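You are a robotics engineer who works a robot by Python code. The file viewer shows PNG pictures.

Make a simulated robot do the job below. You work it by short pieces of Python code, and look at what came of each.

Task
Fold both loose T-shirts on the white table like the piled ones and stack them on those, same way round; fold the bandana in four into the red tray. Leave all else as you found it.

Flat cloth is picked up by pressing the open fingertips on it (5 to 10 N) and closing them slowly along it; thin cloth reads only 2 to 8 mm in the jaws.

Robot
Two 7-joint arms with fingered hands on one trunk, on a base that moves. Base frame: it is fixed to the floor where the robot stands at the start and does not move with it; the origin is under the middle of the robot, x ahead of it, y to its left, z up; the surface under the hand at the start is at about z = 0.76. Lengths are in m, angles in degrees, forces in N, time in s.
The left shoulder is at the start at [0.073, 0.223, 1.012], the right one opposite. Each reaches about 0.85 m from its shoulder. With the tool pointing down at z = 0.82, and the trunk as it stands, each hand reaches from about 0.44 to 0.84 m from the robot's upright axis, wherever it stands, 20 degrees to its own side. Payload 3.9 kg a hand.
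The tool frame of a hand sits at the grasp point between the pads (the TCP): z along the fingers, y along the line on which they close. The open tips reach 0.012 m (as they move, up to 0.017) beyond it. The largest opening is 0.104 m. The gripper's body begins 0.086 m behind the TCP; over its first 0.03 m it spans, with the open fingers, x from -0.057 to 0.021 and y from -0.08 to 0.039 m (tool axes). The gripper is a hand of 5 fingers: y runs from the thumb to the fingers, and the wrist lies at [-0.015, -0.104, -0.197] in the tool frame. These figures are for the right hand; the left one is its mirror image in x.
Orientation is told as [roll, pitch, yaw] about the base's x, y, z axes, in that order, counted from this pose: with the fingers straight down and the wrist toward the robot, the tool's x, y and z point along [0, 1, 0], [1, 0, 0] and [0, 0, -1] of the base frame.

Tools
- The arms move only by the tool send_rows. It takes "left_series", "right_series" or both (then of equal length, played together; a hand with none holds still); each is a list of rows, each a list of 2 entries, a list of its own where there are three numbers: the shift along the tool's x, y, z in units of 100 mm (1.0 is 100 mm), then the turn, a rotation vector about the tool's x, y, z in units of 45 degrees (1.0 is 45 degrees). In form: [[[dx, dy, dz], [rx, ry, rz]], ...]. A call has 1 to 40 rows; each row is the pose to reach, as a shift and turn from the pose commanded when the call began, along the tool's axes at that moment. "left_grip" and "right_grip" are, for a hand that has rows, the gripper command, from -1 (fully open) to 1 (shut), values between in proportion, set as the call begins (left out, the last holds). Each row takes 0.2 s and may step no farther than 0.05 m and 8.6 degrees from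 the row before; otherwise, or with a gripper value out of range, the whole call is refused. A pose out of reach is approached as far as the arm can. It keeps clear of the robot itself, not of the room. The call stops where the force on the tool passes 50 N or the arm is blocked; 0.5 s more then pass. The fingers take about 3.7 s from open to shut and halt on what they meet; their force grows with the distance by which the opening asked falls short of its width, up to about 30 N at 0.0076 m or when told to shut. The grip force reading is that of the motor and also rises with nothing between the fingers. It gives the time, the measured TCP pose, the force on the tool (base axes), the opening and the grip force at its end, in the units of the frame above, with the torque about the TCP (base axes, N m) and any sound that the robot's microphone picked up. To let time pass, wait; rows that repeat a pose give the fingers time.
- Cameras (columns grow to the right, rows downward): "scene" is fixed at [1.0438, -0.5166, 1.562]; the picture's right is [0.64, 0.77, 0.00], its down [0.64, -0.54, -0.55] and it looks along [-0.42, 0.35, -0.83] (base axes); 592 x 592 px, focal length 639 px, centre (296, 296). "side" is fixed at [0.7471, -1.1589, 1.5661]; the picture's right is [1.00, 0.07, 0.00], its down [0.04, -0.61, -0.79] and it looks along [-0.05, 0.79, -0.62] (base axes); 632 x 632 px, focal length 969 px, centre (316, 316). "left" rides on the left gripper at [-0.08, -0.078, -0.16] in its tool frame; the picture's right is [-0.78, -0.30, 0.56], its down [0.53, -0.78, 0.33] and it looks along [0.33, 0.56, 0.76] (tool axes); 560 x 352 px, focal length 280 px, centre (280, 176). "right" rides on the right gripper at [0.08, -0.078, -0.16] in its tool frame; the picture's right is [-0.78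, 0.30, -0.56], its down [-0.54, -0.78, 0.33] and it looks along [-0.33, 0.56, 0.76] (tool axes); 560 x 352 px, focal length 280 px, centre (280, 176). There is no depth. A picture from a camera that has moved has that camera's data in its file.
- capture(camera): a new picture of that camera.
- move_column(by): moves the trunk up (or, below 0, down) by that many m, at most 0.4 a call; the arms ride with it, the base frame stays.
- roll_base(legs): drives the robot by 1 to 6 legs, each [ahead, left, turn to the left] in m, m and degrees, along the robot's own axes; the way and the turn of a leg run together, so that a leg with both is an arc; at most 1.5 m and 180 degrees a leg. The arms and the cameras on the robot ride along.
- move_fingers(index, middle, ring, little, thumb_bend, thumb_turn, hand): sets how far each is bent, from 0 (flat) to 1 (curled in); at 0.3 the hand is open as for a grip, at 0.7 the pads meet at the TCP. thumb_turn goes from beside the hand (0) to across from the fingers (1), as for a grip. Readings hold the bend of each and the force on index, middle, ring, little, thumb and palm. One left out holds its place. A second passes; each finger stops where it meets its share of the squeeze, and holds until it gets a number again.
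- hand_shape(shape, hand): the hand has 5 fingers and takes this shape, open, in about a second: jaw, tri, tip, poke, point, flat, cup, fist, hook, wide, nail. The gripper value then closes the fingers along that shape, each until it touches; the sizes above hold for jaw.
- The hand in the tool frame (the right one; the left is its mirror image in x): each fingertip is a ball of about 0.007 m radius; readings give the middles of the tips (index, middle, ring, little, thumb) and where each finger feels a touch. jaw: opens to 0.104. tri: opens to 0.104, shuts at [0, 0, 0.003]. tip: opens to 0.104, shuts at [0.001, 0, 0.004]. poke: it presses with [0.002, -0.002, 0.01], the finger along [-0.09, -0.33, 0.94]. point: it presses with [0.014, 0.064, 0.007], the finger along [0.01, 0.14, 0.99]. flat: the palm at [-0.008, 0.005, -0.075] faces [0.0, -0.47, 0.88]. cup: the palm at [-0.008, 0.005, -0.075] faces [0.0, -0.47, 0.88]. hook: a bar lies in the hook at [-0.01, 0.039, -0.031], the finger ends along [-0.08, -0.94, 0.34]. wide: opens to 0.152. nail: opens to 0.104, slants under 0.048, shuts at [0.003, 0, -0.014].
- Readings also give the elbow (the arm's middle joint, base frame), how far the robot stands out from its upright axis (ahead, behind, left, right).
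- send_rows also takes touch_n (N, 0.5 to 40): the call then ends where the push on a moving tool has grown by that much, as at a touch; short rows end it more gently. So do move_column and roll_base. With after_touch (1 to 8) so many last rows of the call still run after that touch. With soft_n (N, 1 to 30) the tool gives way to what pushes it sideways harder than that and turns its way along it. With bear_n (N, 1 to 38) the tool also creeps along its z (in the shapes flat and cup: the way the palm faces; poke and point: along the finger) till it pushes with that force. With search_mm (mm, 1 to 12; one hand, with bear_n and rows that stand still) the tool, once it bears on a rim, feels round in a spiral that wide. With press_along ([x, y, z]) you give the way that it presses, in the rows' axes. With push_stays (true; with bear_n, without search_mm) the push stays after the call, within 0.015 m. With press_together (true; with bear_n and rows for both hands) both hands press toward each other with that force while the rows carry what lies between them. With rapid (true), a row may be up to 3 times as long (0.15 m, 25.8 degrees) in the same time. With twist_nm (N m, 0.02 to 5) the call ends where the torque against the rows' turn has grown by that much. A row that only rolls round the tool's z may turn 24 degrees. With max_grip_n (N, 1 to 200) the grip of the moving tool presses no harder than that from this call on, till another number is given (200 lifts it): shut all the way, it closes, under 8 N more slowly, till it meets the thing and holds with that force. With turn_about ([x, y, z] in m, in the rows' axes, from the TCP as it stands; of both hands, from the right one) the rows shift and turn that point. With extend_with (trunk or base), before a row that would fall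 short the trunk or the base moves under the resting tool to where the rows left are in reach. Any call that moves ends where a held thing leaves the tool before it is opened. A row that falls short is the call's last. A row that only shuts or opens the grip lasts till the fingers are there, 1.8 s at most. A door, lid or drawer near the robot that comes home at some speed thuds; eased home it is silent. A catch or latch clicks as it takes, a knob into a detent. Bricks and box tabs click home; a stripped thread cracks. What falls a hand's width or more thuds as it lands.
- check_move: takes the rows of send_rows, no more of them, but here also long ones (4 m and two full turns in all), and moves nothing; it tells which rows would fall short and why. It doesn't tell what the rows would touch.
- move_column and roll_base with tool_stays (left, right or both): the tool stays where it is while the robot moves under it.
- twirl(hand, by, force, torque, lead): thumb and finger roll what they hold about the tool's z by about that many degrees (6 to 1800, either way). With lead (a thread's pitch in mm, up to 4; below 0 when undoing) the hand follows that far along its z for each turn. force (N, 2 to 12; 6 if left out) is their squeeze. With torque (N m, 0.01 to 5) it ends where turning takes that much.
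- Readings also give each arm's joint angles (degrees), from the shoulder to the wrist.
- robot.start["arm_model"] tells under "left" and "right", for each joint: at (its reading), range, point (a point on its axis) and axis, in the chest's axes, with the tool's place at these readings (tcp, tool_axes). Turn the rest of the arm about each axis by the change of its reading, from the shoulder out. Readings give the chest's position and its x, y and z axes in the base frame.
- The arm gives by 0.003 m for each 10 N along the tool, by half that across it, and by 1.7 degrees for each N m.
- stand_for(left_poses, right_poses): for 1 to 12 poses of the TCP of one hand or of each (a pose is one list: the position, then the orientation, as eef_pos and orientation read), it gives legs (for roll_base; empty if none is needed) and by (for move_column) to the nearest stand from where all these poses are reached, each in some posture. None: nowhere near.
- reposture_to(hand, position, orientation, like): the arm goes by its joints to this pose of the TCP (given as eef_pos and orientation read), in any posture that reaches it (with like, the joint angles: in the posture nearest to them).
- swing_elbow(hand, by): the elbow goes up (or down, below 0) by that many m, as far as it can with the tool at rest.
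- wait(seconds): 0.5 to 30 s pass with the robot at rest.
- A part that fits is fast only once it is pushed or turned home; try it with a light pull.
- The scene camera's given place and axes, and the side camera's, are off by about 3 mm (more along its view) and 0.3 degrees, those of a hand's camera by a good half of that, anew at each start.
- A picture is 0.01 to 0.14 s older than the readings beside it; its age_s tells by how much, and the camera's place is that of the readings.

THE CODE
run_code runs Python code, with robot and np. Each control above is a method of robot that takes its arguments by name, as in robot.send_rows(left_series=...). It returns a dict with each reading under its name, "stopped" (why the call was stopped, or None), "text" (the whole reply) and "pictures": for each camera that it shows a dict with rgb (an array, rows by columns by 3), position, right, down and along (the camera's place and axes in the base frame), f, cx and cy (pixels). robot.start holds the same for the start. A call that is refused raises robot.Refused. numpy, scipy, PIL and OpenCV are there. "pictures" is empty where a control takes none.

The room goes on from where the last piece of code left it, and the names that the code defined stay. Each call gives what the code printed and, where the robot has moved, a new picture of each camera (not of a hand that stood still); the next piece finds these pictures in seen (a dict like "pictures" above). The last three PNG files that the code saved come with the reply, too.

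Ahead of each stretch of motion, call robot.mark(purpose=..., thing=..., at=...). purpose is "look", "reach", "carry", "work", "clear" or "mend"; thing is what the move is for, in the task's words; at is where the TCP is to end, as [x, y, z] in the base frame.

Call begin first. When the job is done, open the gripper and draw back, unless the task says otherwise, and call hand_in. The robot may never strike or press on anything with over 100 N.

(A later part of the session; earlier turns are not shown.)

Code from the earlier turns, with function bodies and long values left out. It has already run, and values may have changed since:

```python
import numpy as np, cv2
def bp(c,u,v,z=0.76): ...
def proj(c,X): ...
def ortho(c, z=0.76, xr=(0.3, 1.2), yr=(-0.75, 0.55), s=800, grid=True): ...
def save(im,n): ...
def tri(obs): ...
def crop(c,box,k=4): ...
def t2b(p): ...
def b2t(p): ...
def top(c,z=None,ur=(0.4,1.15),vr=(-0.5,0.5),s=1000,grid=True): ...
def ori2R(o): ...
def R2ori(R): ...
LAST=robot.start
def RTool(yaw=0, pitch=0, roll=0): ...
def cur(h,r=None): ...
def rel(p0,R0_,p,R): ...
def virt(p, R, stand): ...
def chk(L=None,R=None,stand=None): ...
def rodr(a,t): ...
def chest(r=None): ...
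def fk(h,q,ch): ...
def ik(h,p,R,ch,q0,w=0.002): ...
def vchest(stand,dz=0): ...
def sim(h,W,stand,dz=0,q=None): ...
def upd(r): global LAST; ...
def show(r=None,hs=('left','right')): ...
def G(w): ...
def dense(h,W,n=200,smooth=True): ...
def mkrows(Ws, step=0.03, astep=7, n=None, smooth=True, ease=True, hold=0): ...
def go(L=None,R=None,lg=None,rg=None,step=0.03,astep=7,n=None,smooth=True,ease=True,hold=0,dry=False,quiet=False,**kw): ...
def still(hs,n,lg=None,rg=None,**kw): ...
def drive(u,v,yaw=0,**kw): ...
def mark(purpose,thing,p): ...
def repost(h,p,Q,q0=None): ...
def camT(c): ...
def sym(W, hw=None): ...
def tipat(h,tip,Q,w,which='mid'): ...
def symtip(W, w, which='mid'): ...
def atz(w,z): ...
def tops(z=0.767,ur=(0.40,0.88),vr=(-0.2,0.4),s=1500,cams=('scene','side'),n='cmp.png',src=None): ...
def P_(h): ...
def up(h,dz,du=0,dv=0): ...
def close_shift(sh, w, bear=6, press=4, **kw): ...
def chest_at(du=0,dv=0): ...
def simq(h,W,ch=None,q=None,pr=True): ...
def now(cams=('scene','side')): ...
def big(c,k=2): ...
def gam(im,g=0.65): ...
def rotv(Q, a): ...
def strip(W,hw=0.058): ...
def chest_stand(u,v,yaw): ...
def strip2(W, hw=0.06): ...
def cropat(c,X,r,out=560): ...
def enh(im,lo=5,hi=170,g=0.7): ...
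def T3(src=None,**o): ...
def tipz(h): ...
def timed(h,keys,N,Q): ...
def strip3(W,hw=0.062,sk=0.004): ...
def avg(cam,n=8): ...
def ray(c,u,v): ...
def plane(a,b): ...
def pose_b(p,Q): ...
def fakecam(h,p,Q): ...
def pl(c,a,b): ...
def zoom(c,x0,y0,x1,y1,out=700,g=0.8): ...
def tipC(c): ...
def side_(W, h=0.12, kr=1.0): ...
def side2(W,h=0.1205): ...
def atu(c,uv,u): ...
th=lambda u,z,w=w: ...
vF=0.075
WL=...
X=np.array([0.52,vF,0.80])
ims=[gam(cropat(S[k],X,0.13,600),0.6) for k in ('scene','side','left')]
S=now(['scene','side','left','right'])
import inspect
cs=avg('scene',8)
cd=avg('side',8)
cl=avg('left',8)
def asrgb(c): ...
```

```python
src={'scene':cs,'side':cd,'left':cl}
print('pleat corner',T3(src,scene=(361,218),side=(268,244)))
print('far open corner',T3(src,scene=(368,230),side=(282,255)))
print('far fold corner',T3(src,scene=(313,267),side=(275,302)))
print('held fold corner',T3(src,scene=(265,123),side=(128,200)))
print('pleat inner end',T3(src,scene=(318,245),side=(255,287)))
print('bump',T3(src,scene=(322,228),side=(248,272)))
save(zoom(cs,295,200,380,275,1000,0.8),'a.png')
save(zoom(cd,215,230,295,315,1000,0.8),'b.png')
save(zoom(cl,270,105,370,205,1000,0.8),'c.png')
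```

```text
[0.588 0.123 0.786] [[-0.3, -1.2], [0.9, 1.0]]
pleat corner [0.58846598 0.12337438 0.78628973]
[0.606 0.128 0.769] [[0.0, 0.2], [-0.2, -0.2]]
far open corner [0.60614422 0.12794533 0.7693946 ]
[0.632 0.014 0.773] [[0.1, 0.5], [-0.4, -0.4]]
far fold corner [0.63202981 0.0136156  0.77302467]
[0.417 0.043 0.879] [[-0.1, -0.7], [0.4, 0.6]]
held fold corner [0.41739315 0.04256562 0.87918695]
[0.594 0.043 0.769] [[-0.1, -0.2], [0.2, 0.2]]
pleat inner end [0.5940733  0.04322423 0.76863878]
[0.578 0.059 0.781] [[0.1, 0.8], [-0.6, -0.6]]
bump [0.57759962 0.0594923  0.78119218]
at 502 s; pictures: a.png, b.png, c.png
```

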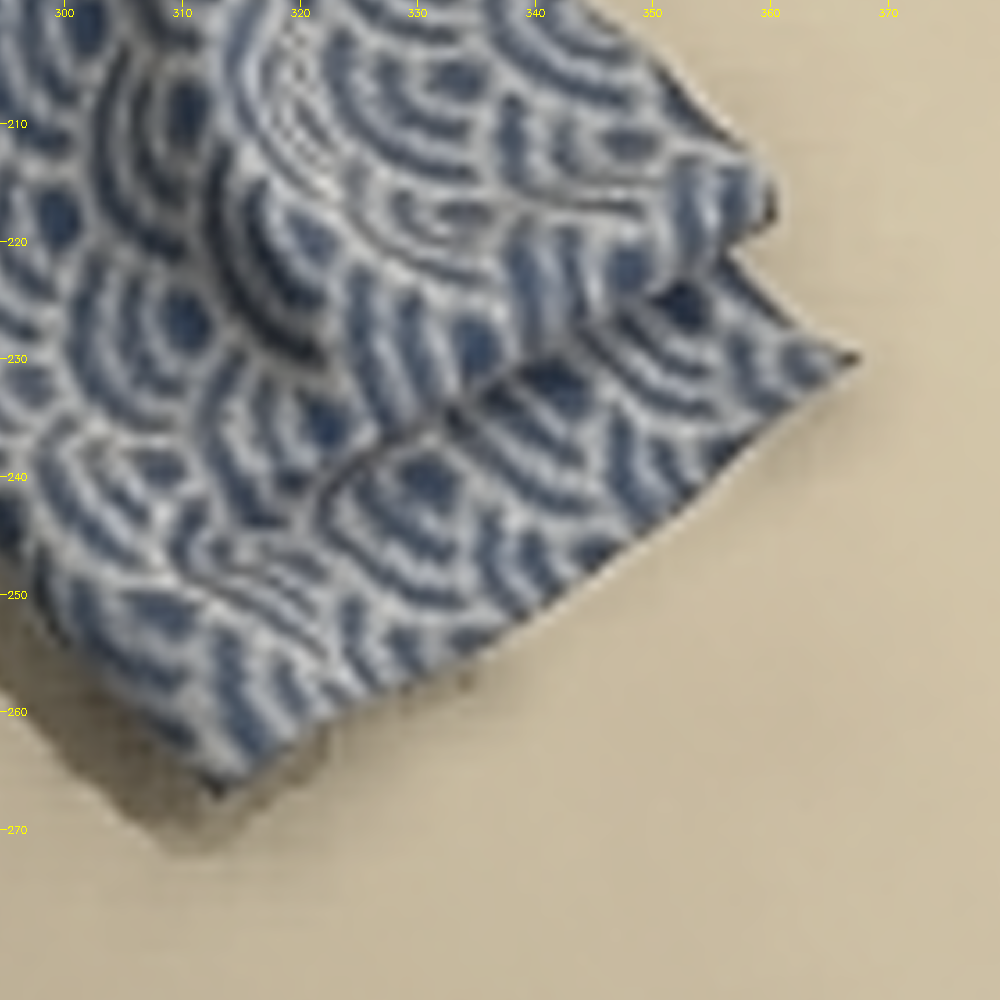

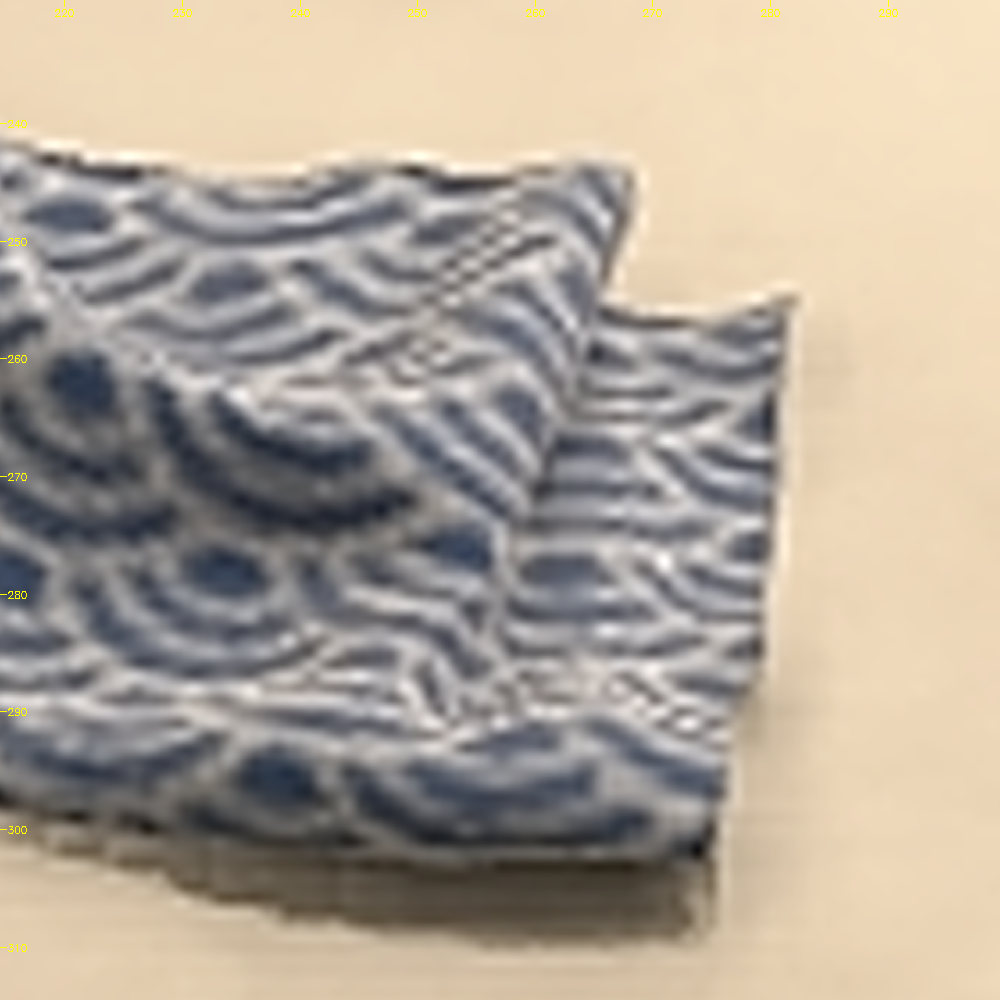

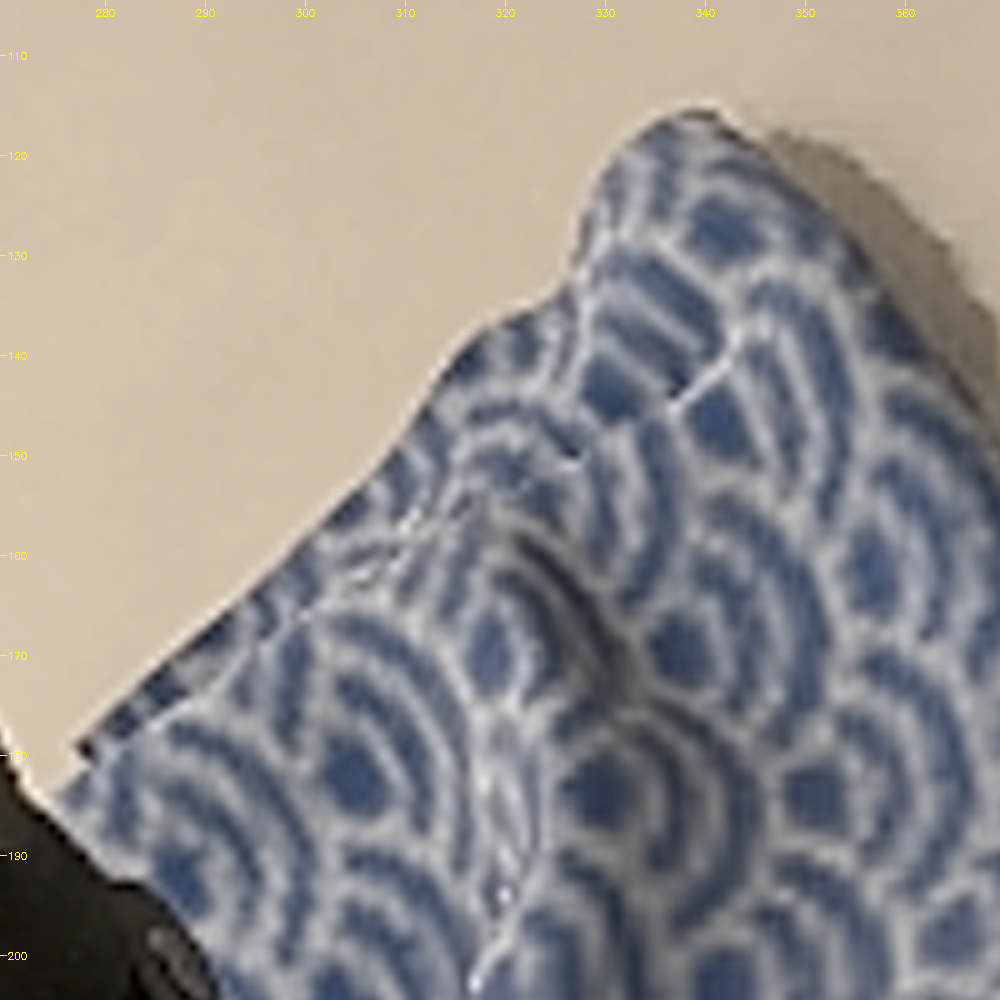

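```python
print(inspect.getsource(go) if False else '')
W=[(np.array([0.497,0.061,0.877]),RTool(4,-6,0)),
   (np.array([0.525,0.058,0.860]),RTool(7,-18,0)),
   (np.array([0.555,0.060,0.837]),RTool(8,-28,0)),
   (np.array([0.582,0.063,0.810]),RTool(8,-34,0)),
   (np.array([0.597,0.065,0.790]),RTool(8,-36,0))]
r=go(L=W,dry=True)
print(r if not isinstance(r,dict) else r.get('text'))
simq('left',W)
save(top(cs,0.77,(0.40,0.70),(-0.05,0.2),3000),'a.png')
save(top(cd,0.77,(0.40,0.70),(-0.05,0.2),3000),'b.png')
```

```text
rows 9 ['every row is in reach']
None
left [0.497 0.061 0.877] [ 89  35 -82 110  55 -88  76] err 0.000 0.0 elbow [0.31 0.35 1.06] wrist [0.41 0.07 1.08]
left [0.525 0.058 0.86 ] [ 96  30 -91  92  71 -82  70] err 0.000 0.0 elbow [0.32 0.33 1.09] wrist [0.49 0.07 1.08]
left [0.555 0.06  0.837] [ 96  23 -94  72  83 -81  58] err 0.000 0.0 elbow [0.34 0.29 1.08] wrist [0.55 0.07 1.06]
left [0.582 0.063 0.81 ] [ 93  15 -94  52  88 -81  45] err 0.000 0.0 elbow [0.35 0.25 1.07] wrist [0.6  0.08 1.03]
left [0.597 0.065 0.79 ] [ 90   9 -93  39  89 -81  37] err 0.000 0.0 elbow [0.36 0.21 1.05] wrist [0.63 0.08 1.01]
at 502 s; pictures: scene, side, a.png, b.png
```

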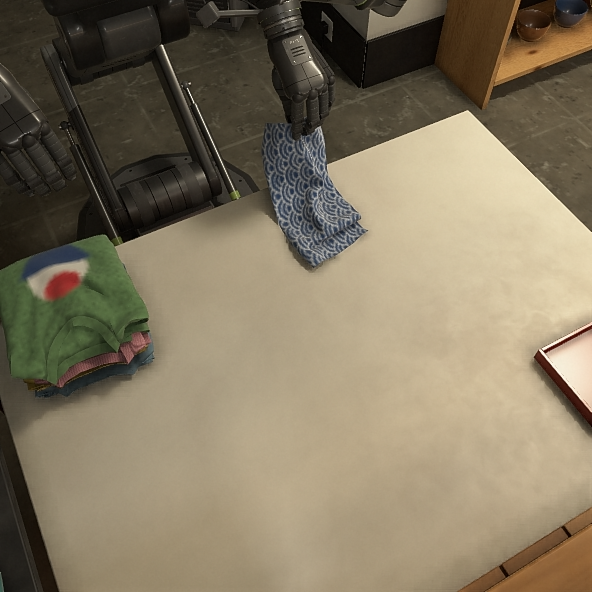

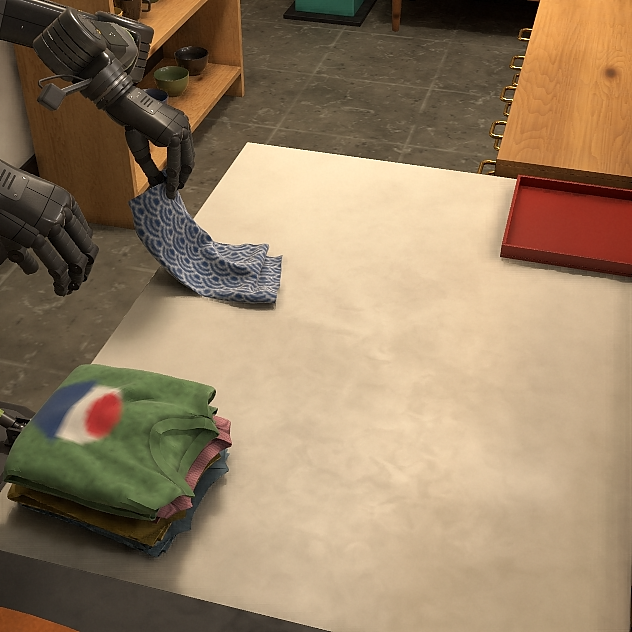

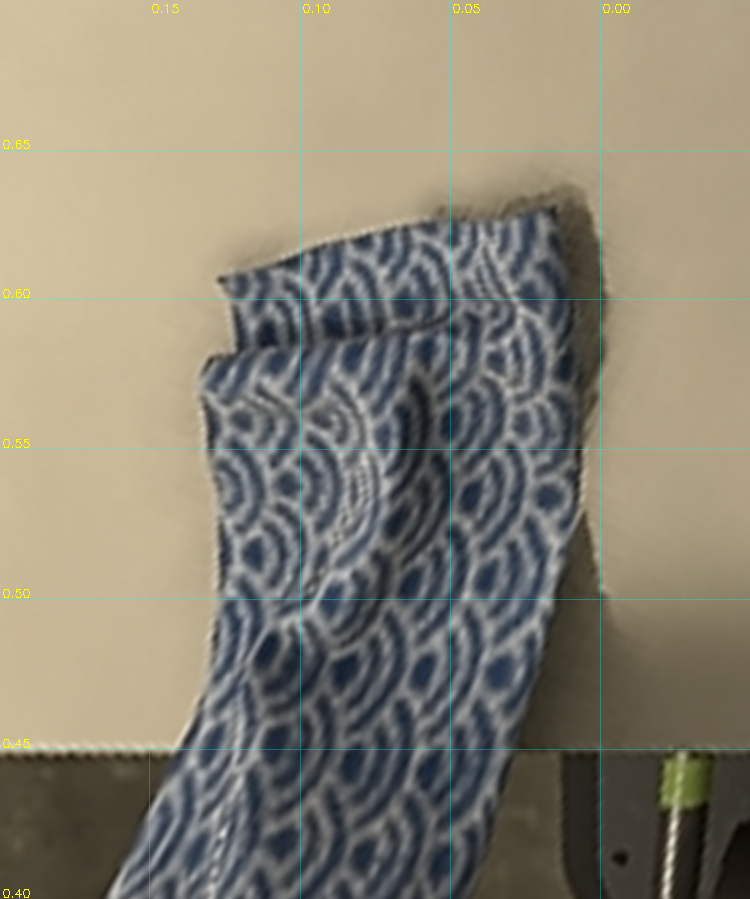

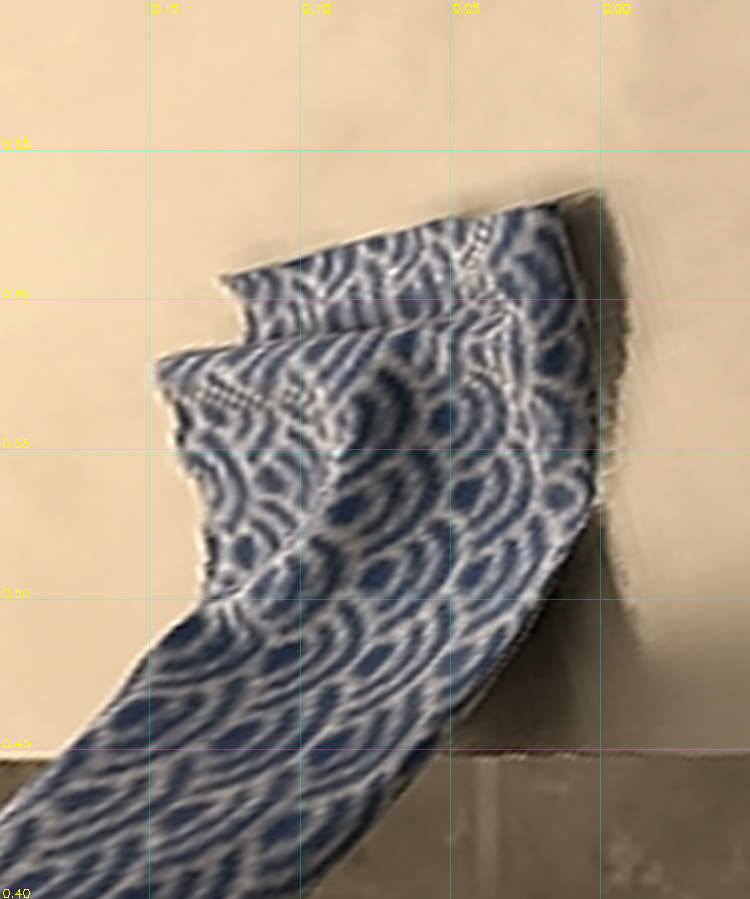

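```python
mark('work','bandana',W[1][0])
W[0]=(np.array([0.497,0.064,0.876]),RTool(3,-6,0))
W[1]=(np.array([0.525,0.060,0.861]),RTool(6,-18,0))
go(L=W[:2],step=0.012,astep=4)
cs=avg('scene',6); cd=avg('side',6); cl=avg('left',6)
save(zoom(cs,240,130,400,290,800,0.8),'a.png')
save(zoom(cd,140,170,310,330,800,0.8),'b.png')
save(zoom(cl,180,70,440,330,800,0.8),'c.png')
```

```text
t 503.4 stopped None base [-0.012 -0.043] 0.5 chest z 1.0947
  left [0.5245 0.0589 0.8618] ori [-0.  17.9  5.7] F [-0.3  0.  -0.1] w 0.0 gf 14.1 ff [0.1, 0.0, 0.1, 0.0, 0.0, 0.1] q [  71   23  -54   93   48 -104   56]
  > left joints allow a turn about the tool's z of: [130.0, -100.0]
at 504 s; pictures: scene, left, side, a.png, b.png, c.png
```

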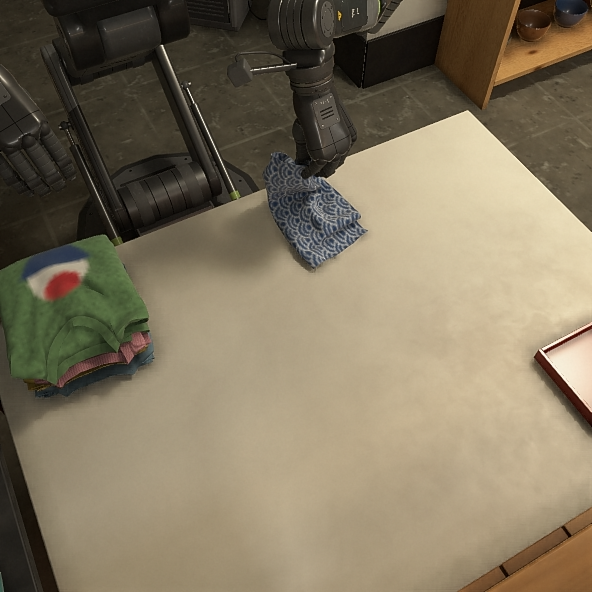

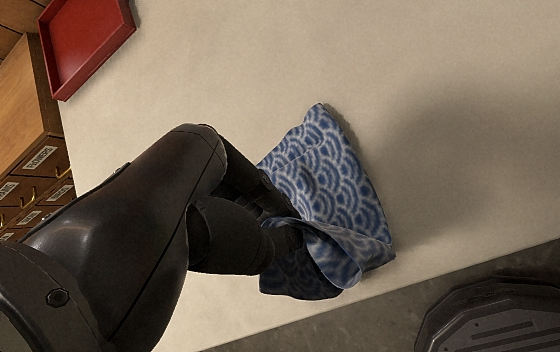

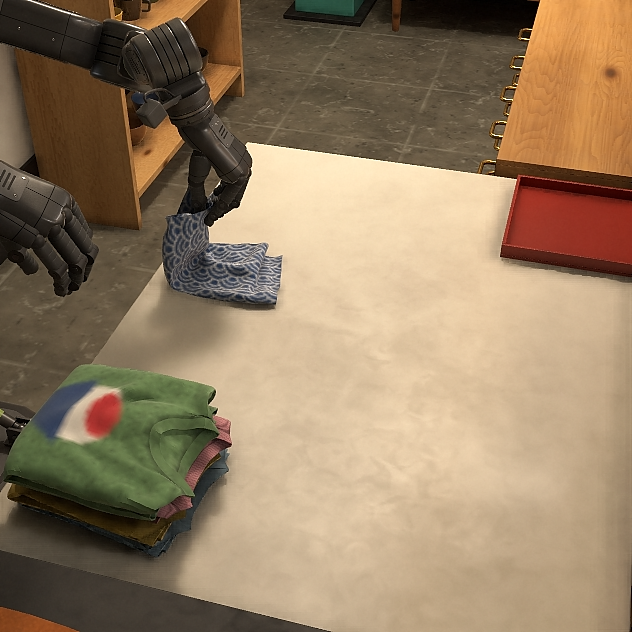

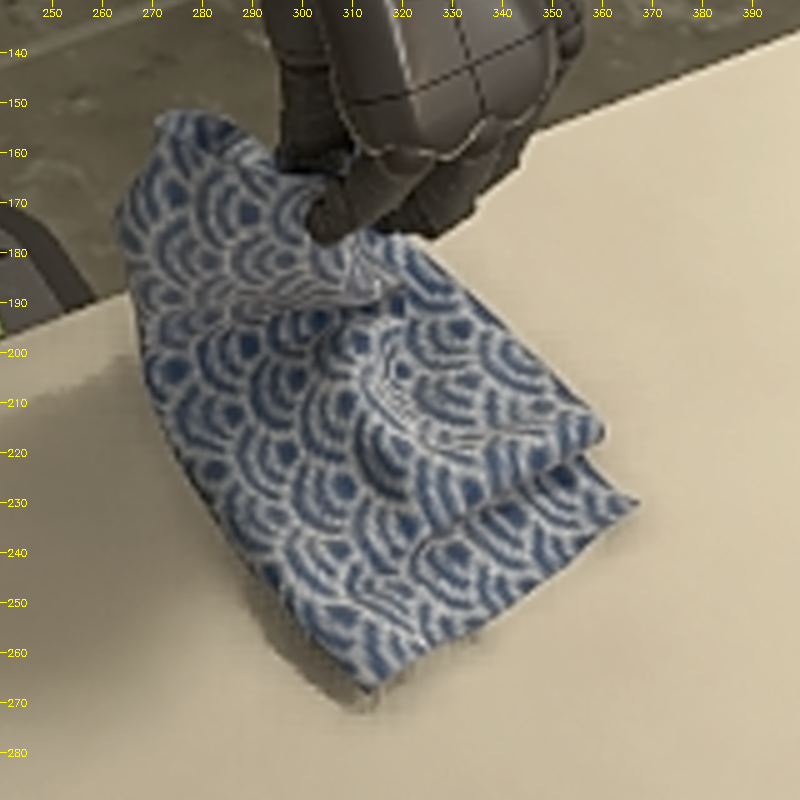

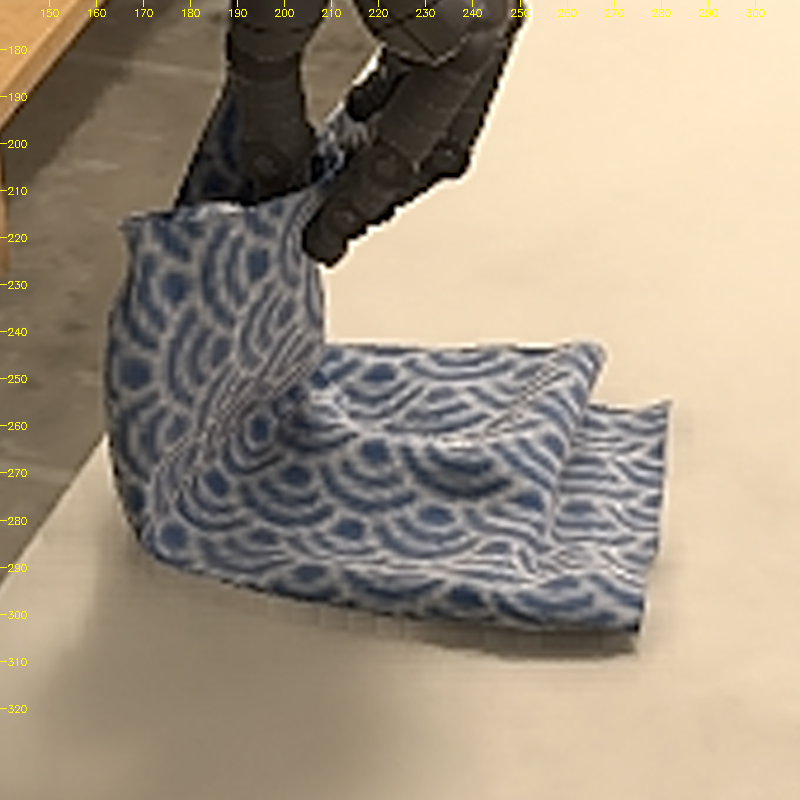

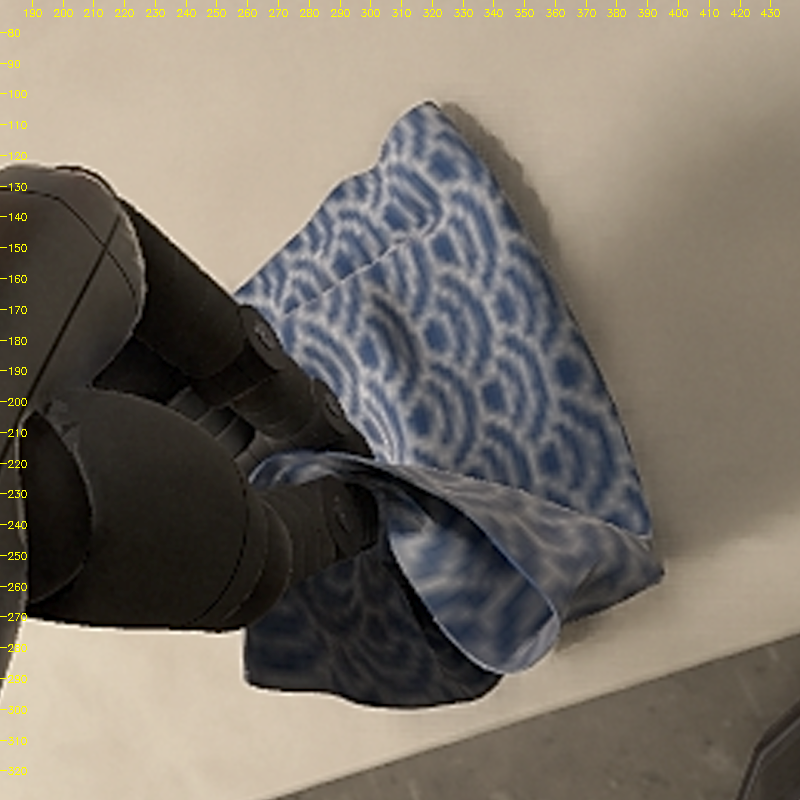

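```python
mark('work','bandana',W[3][0])
W[2]=(np.array([0.555,0.060,0.839]),RTool(7,-29,0))
W[3]=(np.array([0.578,0.062,0.815]),RTool(8,-37,0))
go(L=W[2:4],step=0.012,astep=4)
cs=avg('scene',6); cd=avg('side',6); cl=avg('left',6)
save(zoom(cs,240,130,400,290,800,0.8),'a.png')
save(zoom(cd,150,170,320,330,800,0.8),'b.png')
save(zoom(cl,180,70,440,330,800,0.8),'c.png')
```

```text
t 505.5 stopped None base [-0.012 -0.043] 0.5 chest z 1.0947
  left [0.5785 0.0622 0.8146] ori [ 0.1 37.1  8.2] F [-0.2  0.2 -0.4] w 0.0 gf 14.0 ff [0.0, 0.0, 0.0, 0.1, 0.0, 0.0] q [  77   10  -54   50   54 -100   38]
  > left joints allow a turn about the tool's z of: [60.0, -40.0]
at 505 s; pictures: scene, left, side, a.png, b.png, c.png
```

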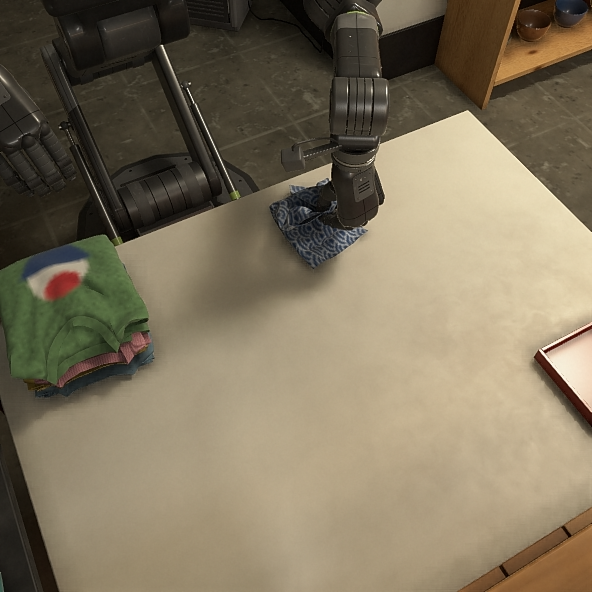

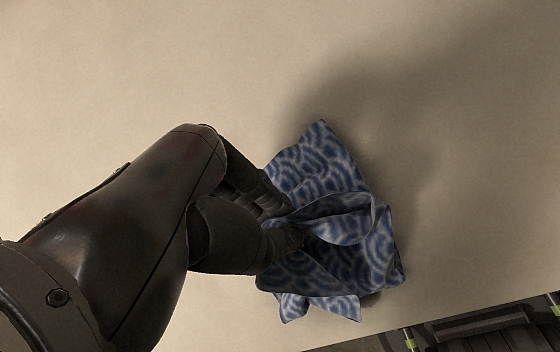

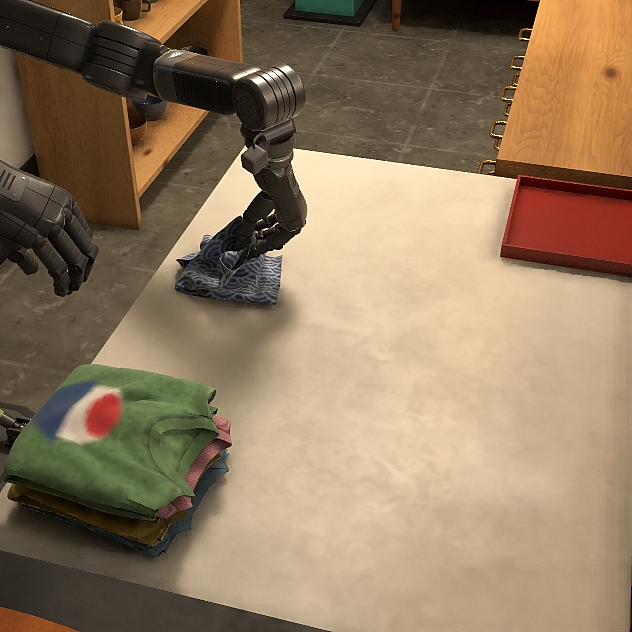

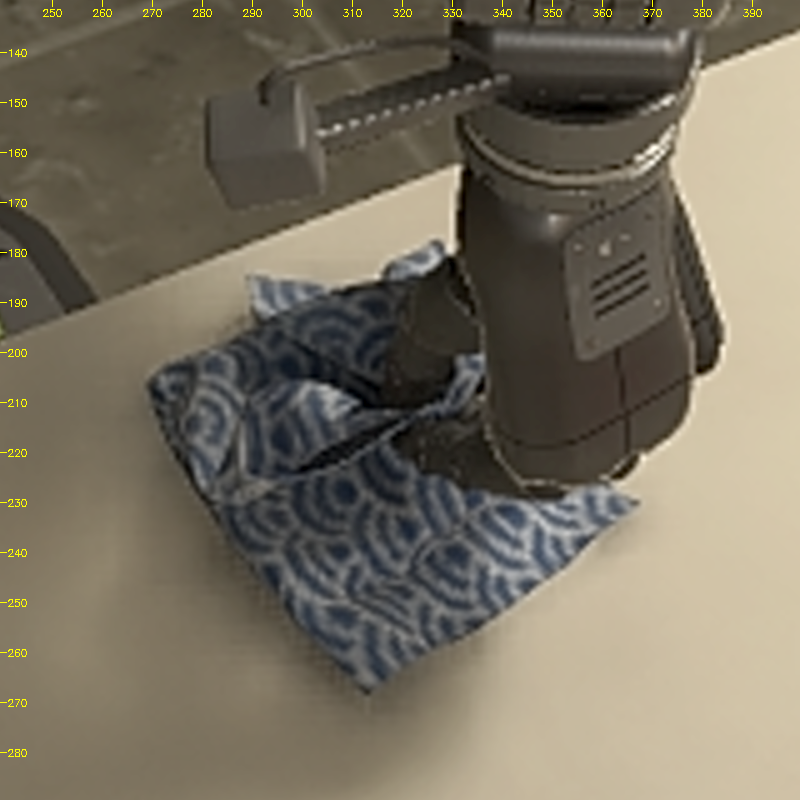

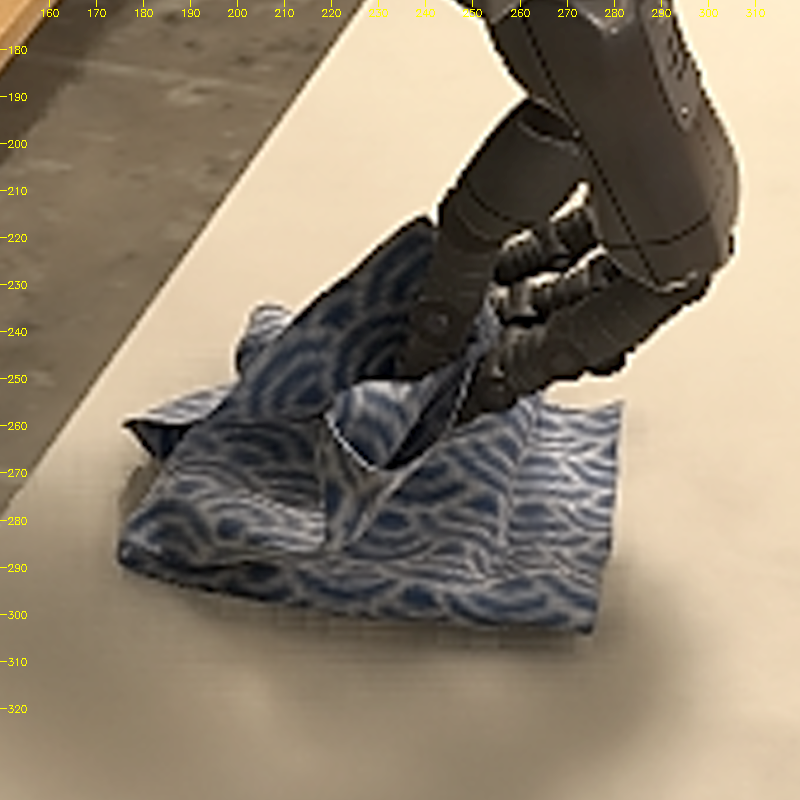

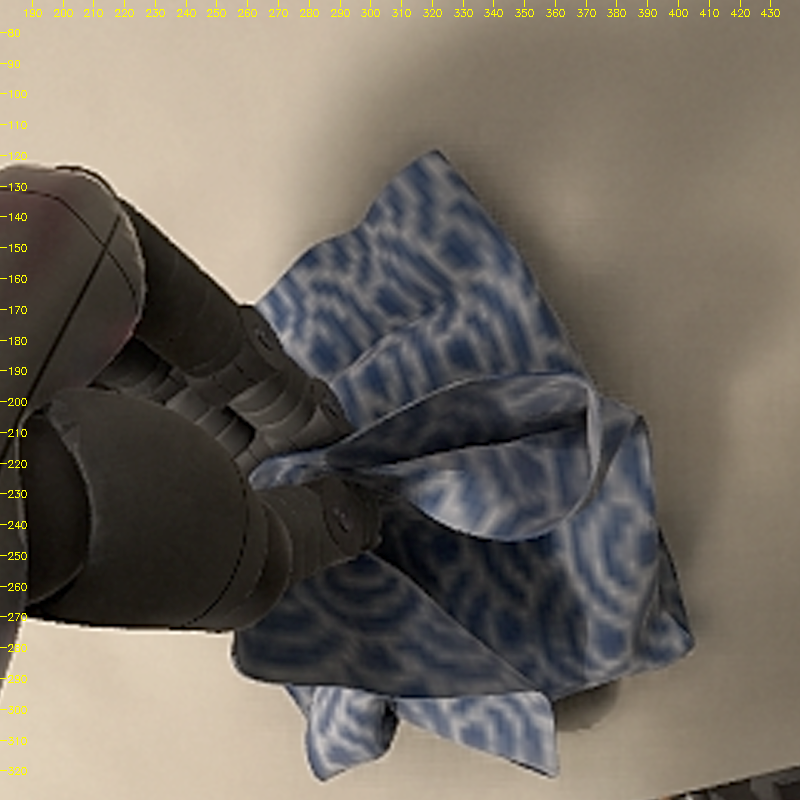

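```python
src={'scene':cs,'side':cd,'left':cl}
print('flap tip',T3(src,scene=(289,185),side=(176,260),left=(360,321)))
print('loop',T3(src,scene=(326,178),side=(206,235),left=(285,322)))
print('fold-side 2nd fold corner',T3(src,scene=(269,206),side=(175,287),left=(405,279)))
print('fold-side held corner',T3(src,scene=(284,229),side=(224,266),left=(373,195)))
print('kink',T3(src,side=(220,288),left=(389,203)))
print('top open',T3(src,side=(240,216),left=(258,286)))
save(zoom(cs,262,165,350,245,1000,0.6),'a.png')
save(zoom(cd,168,205,268,305,1000,0.6),'b.png')
save(zoom(cl,245,180,415,335,1000,0.55),'c.png')
```

```text
[0.473 0.056 0.782] [[0.5, 0.9], [0.9, 0.5], [1.7, 4.2]]
flap tip [0.47336074 0.05580484 0.7821879 ]
[0.498 0.111 0.795] [[0.1, 1.0], [0.8, 0.2], [0.5, 3.7]]
loop [0.49839881 0.11061266 0.79477807]
[0.49  0.01  0.771] [[0.4, 1.1], [1.1, 0.3], [2.3, 4.3]]
fold-side 2nd fold corner [0.48991284 0.01008199 0.7707012 ]
[ 0.577 -0.004  0.826] [[1.6, -4.5], [5.3, 4.3], [9.6, 3.8]]
fold-side held corner [ 0.5765803  -0.00415022  0.82619146]
[ 0.562 -0.005  0.795] [[0.5, 0.1], [0.5, 0.7]]
kink [ 0.56246661 -0.00510739  0.79476442]
[0.568 0.071 0.863] [[0.5, 0.2], [0.6, 1.3]]
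top open [0.5677318  0.07054081 0.86333021]
at 505 s; pictures: a.png, b.png, c.png
```

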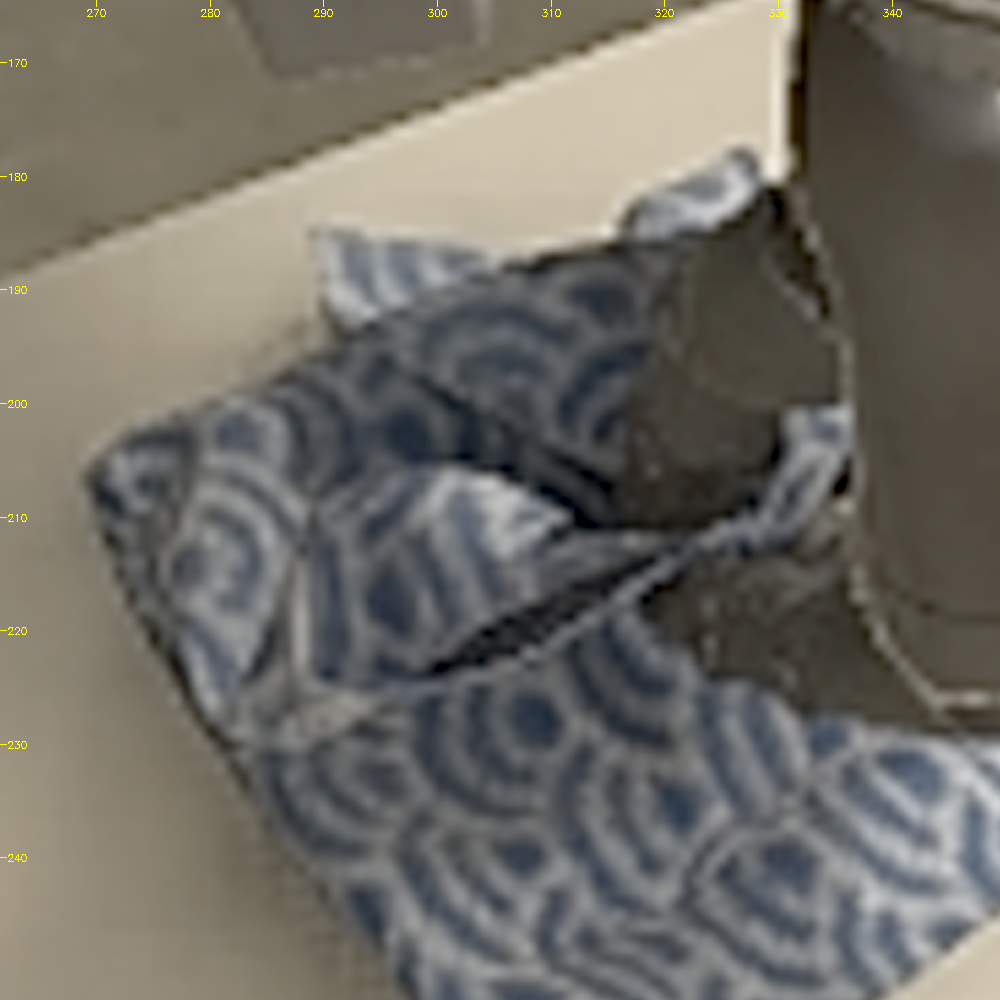

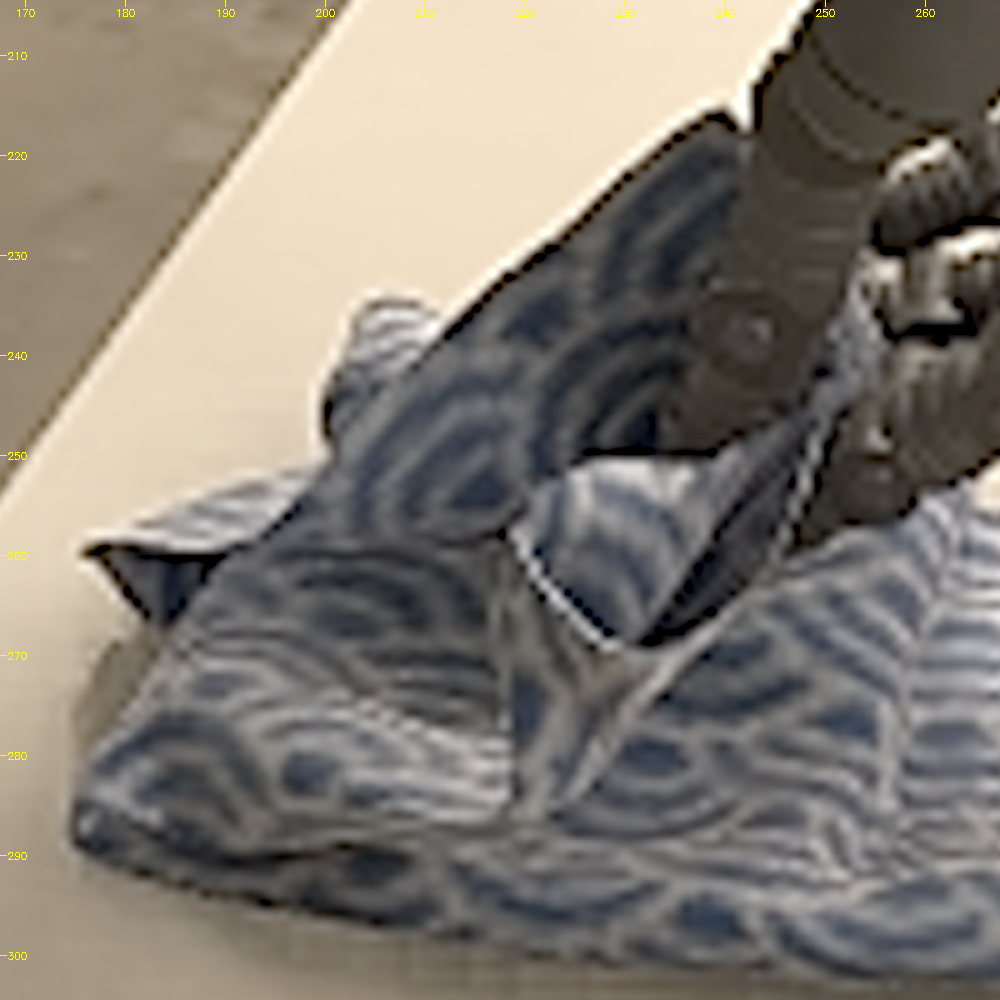

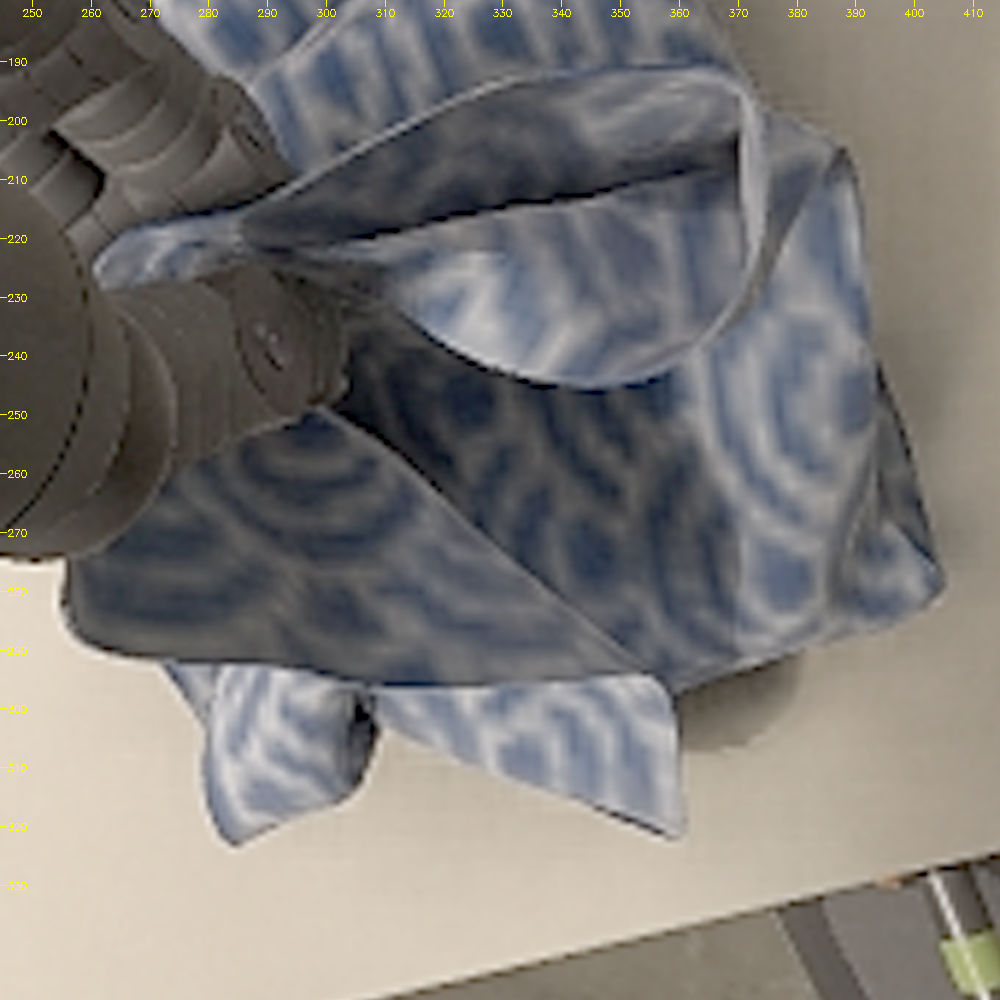

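```python
print({k:v for k,v in LAST.items() if k not in ('pictures','text')})
print(LAST.get('text','')[:3000])
```

```text
{'stopped': None, 'clock': 505.5, 'left_eef_pos': [0.5787, -0.0604, 0.8146], 'left_orientation': [0.1, 37.1, -3.9], 'left_wrist_force': [-0.2, 0.2, -0.4], 'left_moment': [-0.03, -0.08, -0.02], 'left_grip_width': 0.0, 'left_gripper_force': 14.0, 'left_shape': 'jaw', 'left_bend': [0.67, 0.71, 0.72, 0.72, 0.7, 1.0], 'left_finger forces': [0.0, 0.0, 0.0, 0.1, 0.0, 0.0], 'left_fingertips': [[-0.0038, 0.0061, 0.0049], [0.0116, 0.0011, 0.0051], [0.0272, -0.0004, 0.0012], [0.0434, 0.0018, -0.0119], [-0.0004, -0.0059, 0.0041]], 'left_joint angles': [77.4, 9.5, -54.1, 49.9, 54.0, -100.3, 38.3], 'left_elbow': [0.381, 0.143, 0.994], 'right_eef_pos': [0.4273, -0.3761, 1.0001], 'right_orientation': [9.8, 0.0, -3.2], 'right_wrist_force': [1.0, 0.5, -0.3], 'right_moment': [-0.08, 0.11, 0.01], 'right_grip_width': 0.0308, 'right_gripper_force': 0.1, 'right_shape': 'jaw', 'right_bend': [0.59, 0.58, 0.58, 0.58, 0.58, 1.0], 'right_finger forces': [0.0, 0.0, 0.0, 0.0, 0.0, 0.0], 'right_fingertips': [[0.0061, 0.0226, 0.0043], [-0.0113, 0.0217, 0.0038], [-0.0282, 0.0226, -0.0008], [-0.0429, 0.0245, -0.0121], [-0.0003, -0.0231, 0.0027]], 'right_joint angles': [84.0, 60.3, -54.1, 112.6, 75.4, -81.6, 43.3], 'right_elbow': [0.095, -0.575, 1.063], 'trunk travel left (down, up)': [-0.211, 0.18], 'robot x, y, heading': [-0.0205, -0.0399, -11.6], 'stands out': [0.68, 0.41, 0.34, 0.58], 'chest position': [-0.0131, -0.0451, 1.0947], 'chest axes': [[0.9731, -0.197, -0.1194], [0.1986, 0.9801, 0.0014], [0.1168, -0.0251, 0.9928]], 'arm_model': {'left': {'at': [103.33, 40.46, -72.14, 122.22, 63.2, -98.07, 75.57], 'range': [[-66.0, 170.0], [-23.0, 147.0], [-147.0, 147.0], [2.0, 144.0],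 [-164.0, 164.0], [-115.0, 115.0], [-172.0, 172.0]], 'point': [[0.0384, 0.1542, 0.0003], [0.0384, 0.2237, 0.0002], [0.1112, 0.2875, 0.0175], [0.2915, 0.4218, 0.0668], [0.3148, 0.3324, 0.1016], [0.3258, 0.1353, 0.1592], [0.3678, 0.1353, 0.1237]], 'axis': [[-0.0001, -1.0, 0.0007], [-0.232, 0.0007, 0.9727], [-0.7402, -0.6489, -0.1761], [0.4144, -0.234, -0.8795], [-0.0534, 0.9585, -0.2802], [-0.6241, -0.251, -0.7399], [-0.7643, -0.0006, 0.6449]], 'slides': [False, False, False, False, False, False, False], 'tcp': [0.4715, 0.1203, -0.0099], 'tool_axes': [[-0.0016, 1.0, -0.001], [0.975, 0.0018, 0.2223], [0.2223, -0.0007, -0.975]]}, 'right': {'at': [14.8, 120.96, 25.95, 127.61, 103.24, -65.09, 50.64], 'range': [[-66.0, 170.0], [-23.0, 147.0], [-147.0, 147.0], [2.0, 144.0], [-164.0, 164.0], [-115.0, 115.0], [-172.0, 172.0]], 'point': [[0.0384, -0.1529, 0.0005], [0.0384, -0.2224, 0.0005], [0.0254, -0.3066, 0.0494], [0.0105, -0.4987, 0.1754], [0.0848, -0.4416, 0.2067], [0.2273, -0.2973, 0.2409], [0.2693, -0.2974, 0.2054]], 'axis': [[-0.0001, -1.0, 0.0007], [-0.9664, 0.0, -0.2569], [-0.1323, -0.8572, 0.4977], [-0.621, 0.463, 0.6324], [0.6928, 0.7017, 0.1665], [0.4991, -0.6332, 0.5916], [0.764, -0.0008, -0.6453]], 'slides': [False, False, False, False, False, False, False], 'tcp': [0.3729, -0.2825, 0.0717], 'tool_axes': [[-0.0002, 1.0, -0.0014], [0.9751, 0.0005, 0.2218], [0.2218, -0.0014, -0.9751]]}}, "left joints allow a turn about the tool's z of": [60.0, -40.0], "right joints allow a turn about the tool's z of": [160.0, -180.0], 'left_mean force': [-0.2, 0.02, -0.17], 'right_mean force': [1.05, 0.3, -0.61], 'left_touch': [[-0.0096, 0.0239, 0.0119], None, None, None, None], 'stopped in row 4 (left hand)': 'the held thing left the tool; the commanded pose is now the measured one',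 'stopped in row 3 (left hand)': 'the held thing left the tool; the commanded pose is now the measured one', 'left_still pressing with': 6}
clock: 505.5
left_eef_pos: [0.5787, -0.0604, 0.8146]
left_orientation: [0.1, 37.1, -3.9]
left_wrist_force: [-0.2, 0.2, -0.4]
left_moment: [-0.03, -0.08, -0.02]
left_grip_width: 0.0
left_gripper_force: 14.0
left_shape: jaw
left_bend: [0.67, 0.71, 0.72, 0.72, 0.7, 1.0]
left_finger forces: [0.0, 0.0, 0.0, 0.1, 0.0, 0.0]
left_fingertips: [[-0.0038, 0.0061, 0.0049], [0.0116, 0.0011, 0.0051], [0.0272, -0.0004, 0.0012], [0.0434, 0.0018, -0.0119], [-0.0004, -0.0059, 0.0041]]
left_joint angles: [77.4, 9.5, -54.1, 49.9, 54.0, -100.3, 38.3]
left_elbow: [0.381, 0.143, 0.994]
right_eef_pos: [0.4273, -0.3761, 1.0001]
right_orientation: [9.8, 0.0, -3.2]
right_wrist_force: [1.0, 0.5, -0.3]
right_moment: [-0.08, 0.11, 0.01]
right_grip_width: 0.0308
right_gripper_force: 0.1
right_shape: jaw
right_bend: [0.59, 0.58, 0.58, 0.58, 0.58, 1.0]
right_finger forces: [0.0, 0.0, 0.0, 0.0, 0.0, 0.0]
right_fingertips: [[0.0061, 0.0226, 0.0043], [-0.0113, 0.0217, 0.0038], [-0.0282, 0.0226, -0.0008], [-0.0429, 0.0245, -0.0121], [-0.0003, -0.0231, 0.0027]]
right_joint angles: [84.0, 60.3, -54.1, 112.6, 75.4, -81.6, 43.3]
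right_elbow: [0.095, -0.575, 1.063]
left joints allow a turn about the tool's z of: [60.0, -40.0]
trunk travel left (down, up): [-0.211, 0.18]
robot x, y, heading: [-0.0205, -0.0399, -11.6]
stands out: [0.68, 0.41, 0.34, 0.58]
chest position: [-0.0131, -0.0451, 1.0947]
chest axes: [[0.9731, -0.197, -0.1194], [0.1986, 0.9801, 0.0014], [0.1168, -0.0251, 0.9928]]
at 505 s; pictures: none, as the robot has not moved
```

```python
mark('mend','bandana',np.array([0.505,0.064,0.892]))
r=robot.move_fingers(middle=0.66,ring=0.645,little=0.64,hand='left')
upd(r)
for k in ['stopped','left_grip_width','left_gripper_force','left_bend','left_finger forces','left_fingertips','left_shape']: print(k,r.get(k))
cs=avg('scene',6); cd=avg('side',6); cl=avg('left',6)
save(zoom(cd,150,170,320,330,800,0.7),'b.png')
save(zoom(cl,180,90,440,350,800,0.6),'c.png')
```

```text
stopped None
left_grip_width 0.0
left_gripper_force 0.1
left_bend [0.67, 0.66, 0.65, 0.67, 0.7, 1.0]
left_finger forces [0.0, 0.1, 0.0, 0.0, 0.1, 0.0]
left_fingertips [[-0.0044, 0.0075, 0.0051], [0.0114, 0.0121, 0.004], [0.0266, 0.0143, -0.0009], [0.043, 0.0142, -0.0117], [-0.0007, -0.0059, 0.003]]
left_shape fingers
at 507 s; pictures: scene, side, b.png, c.png
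```

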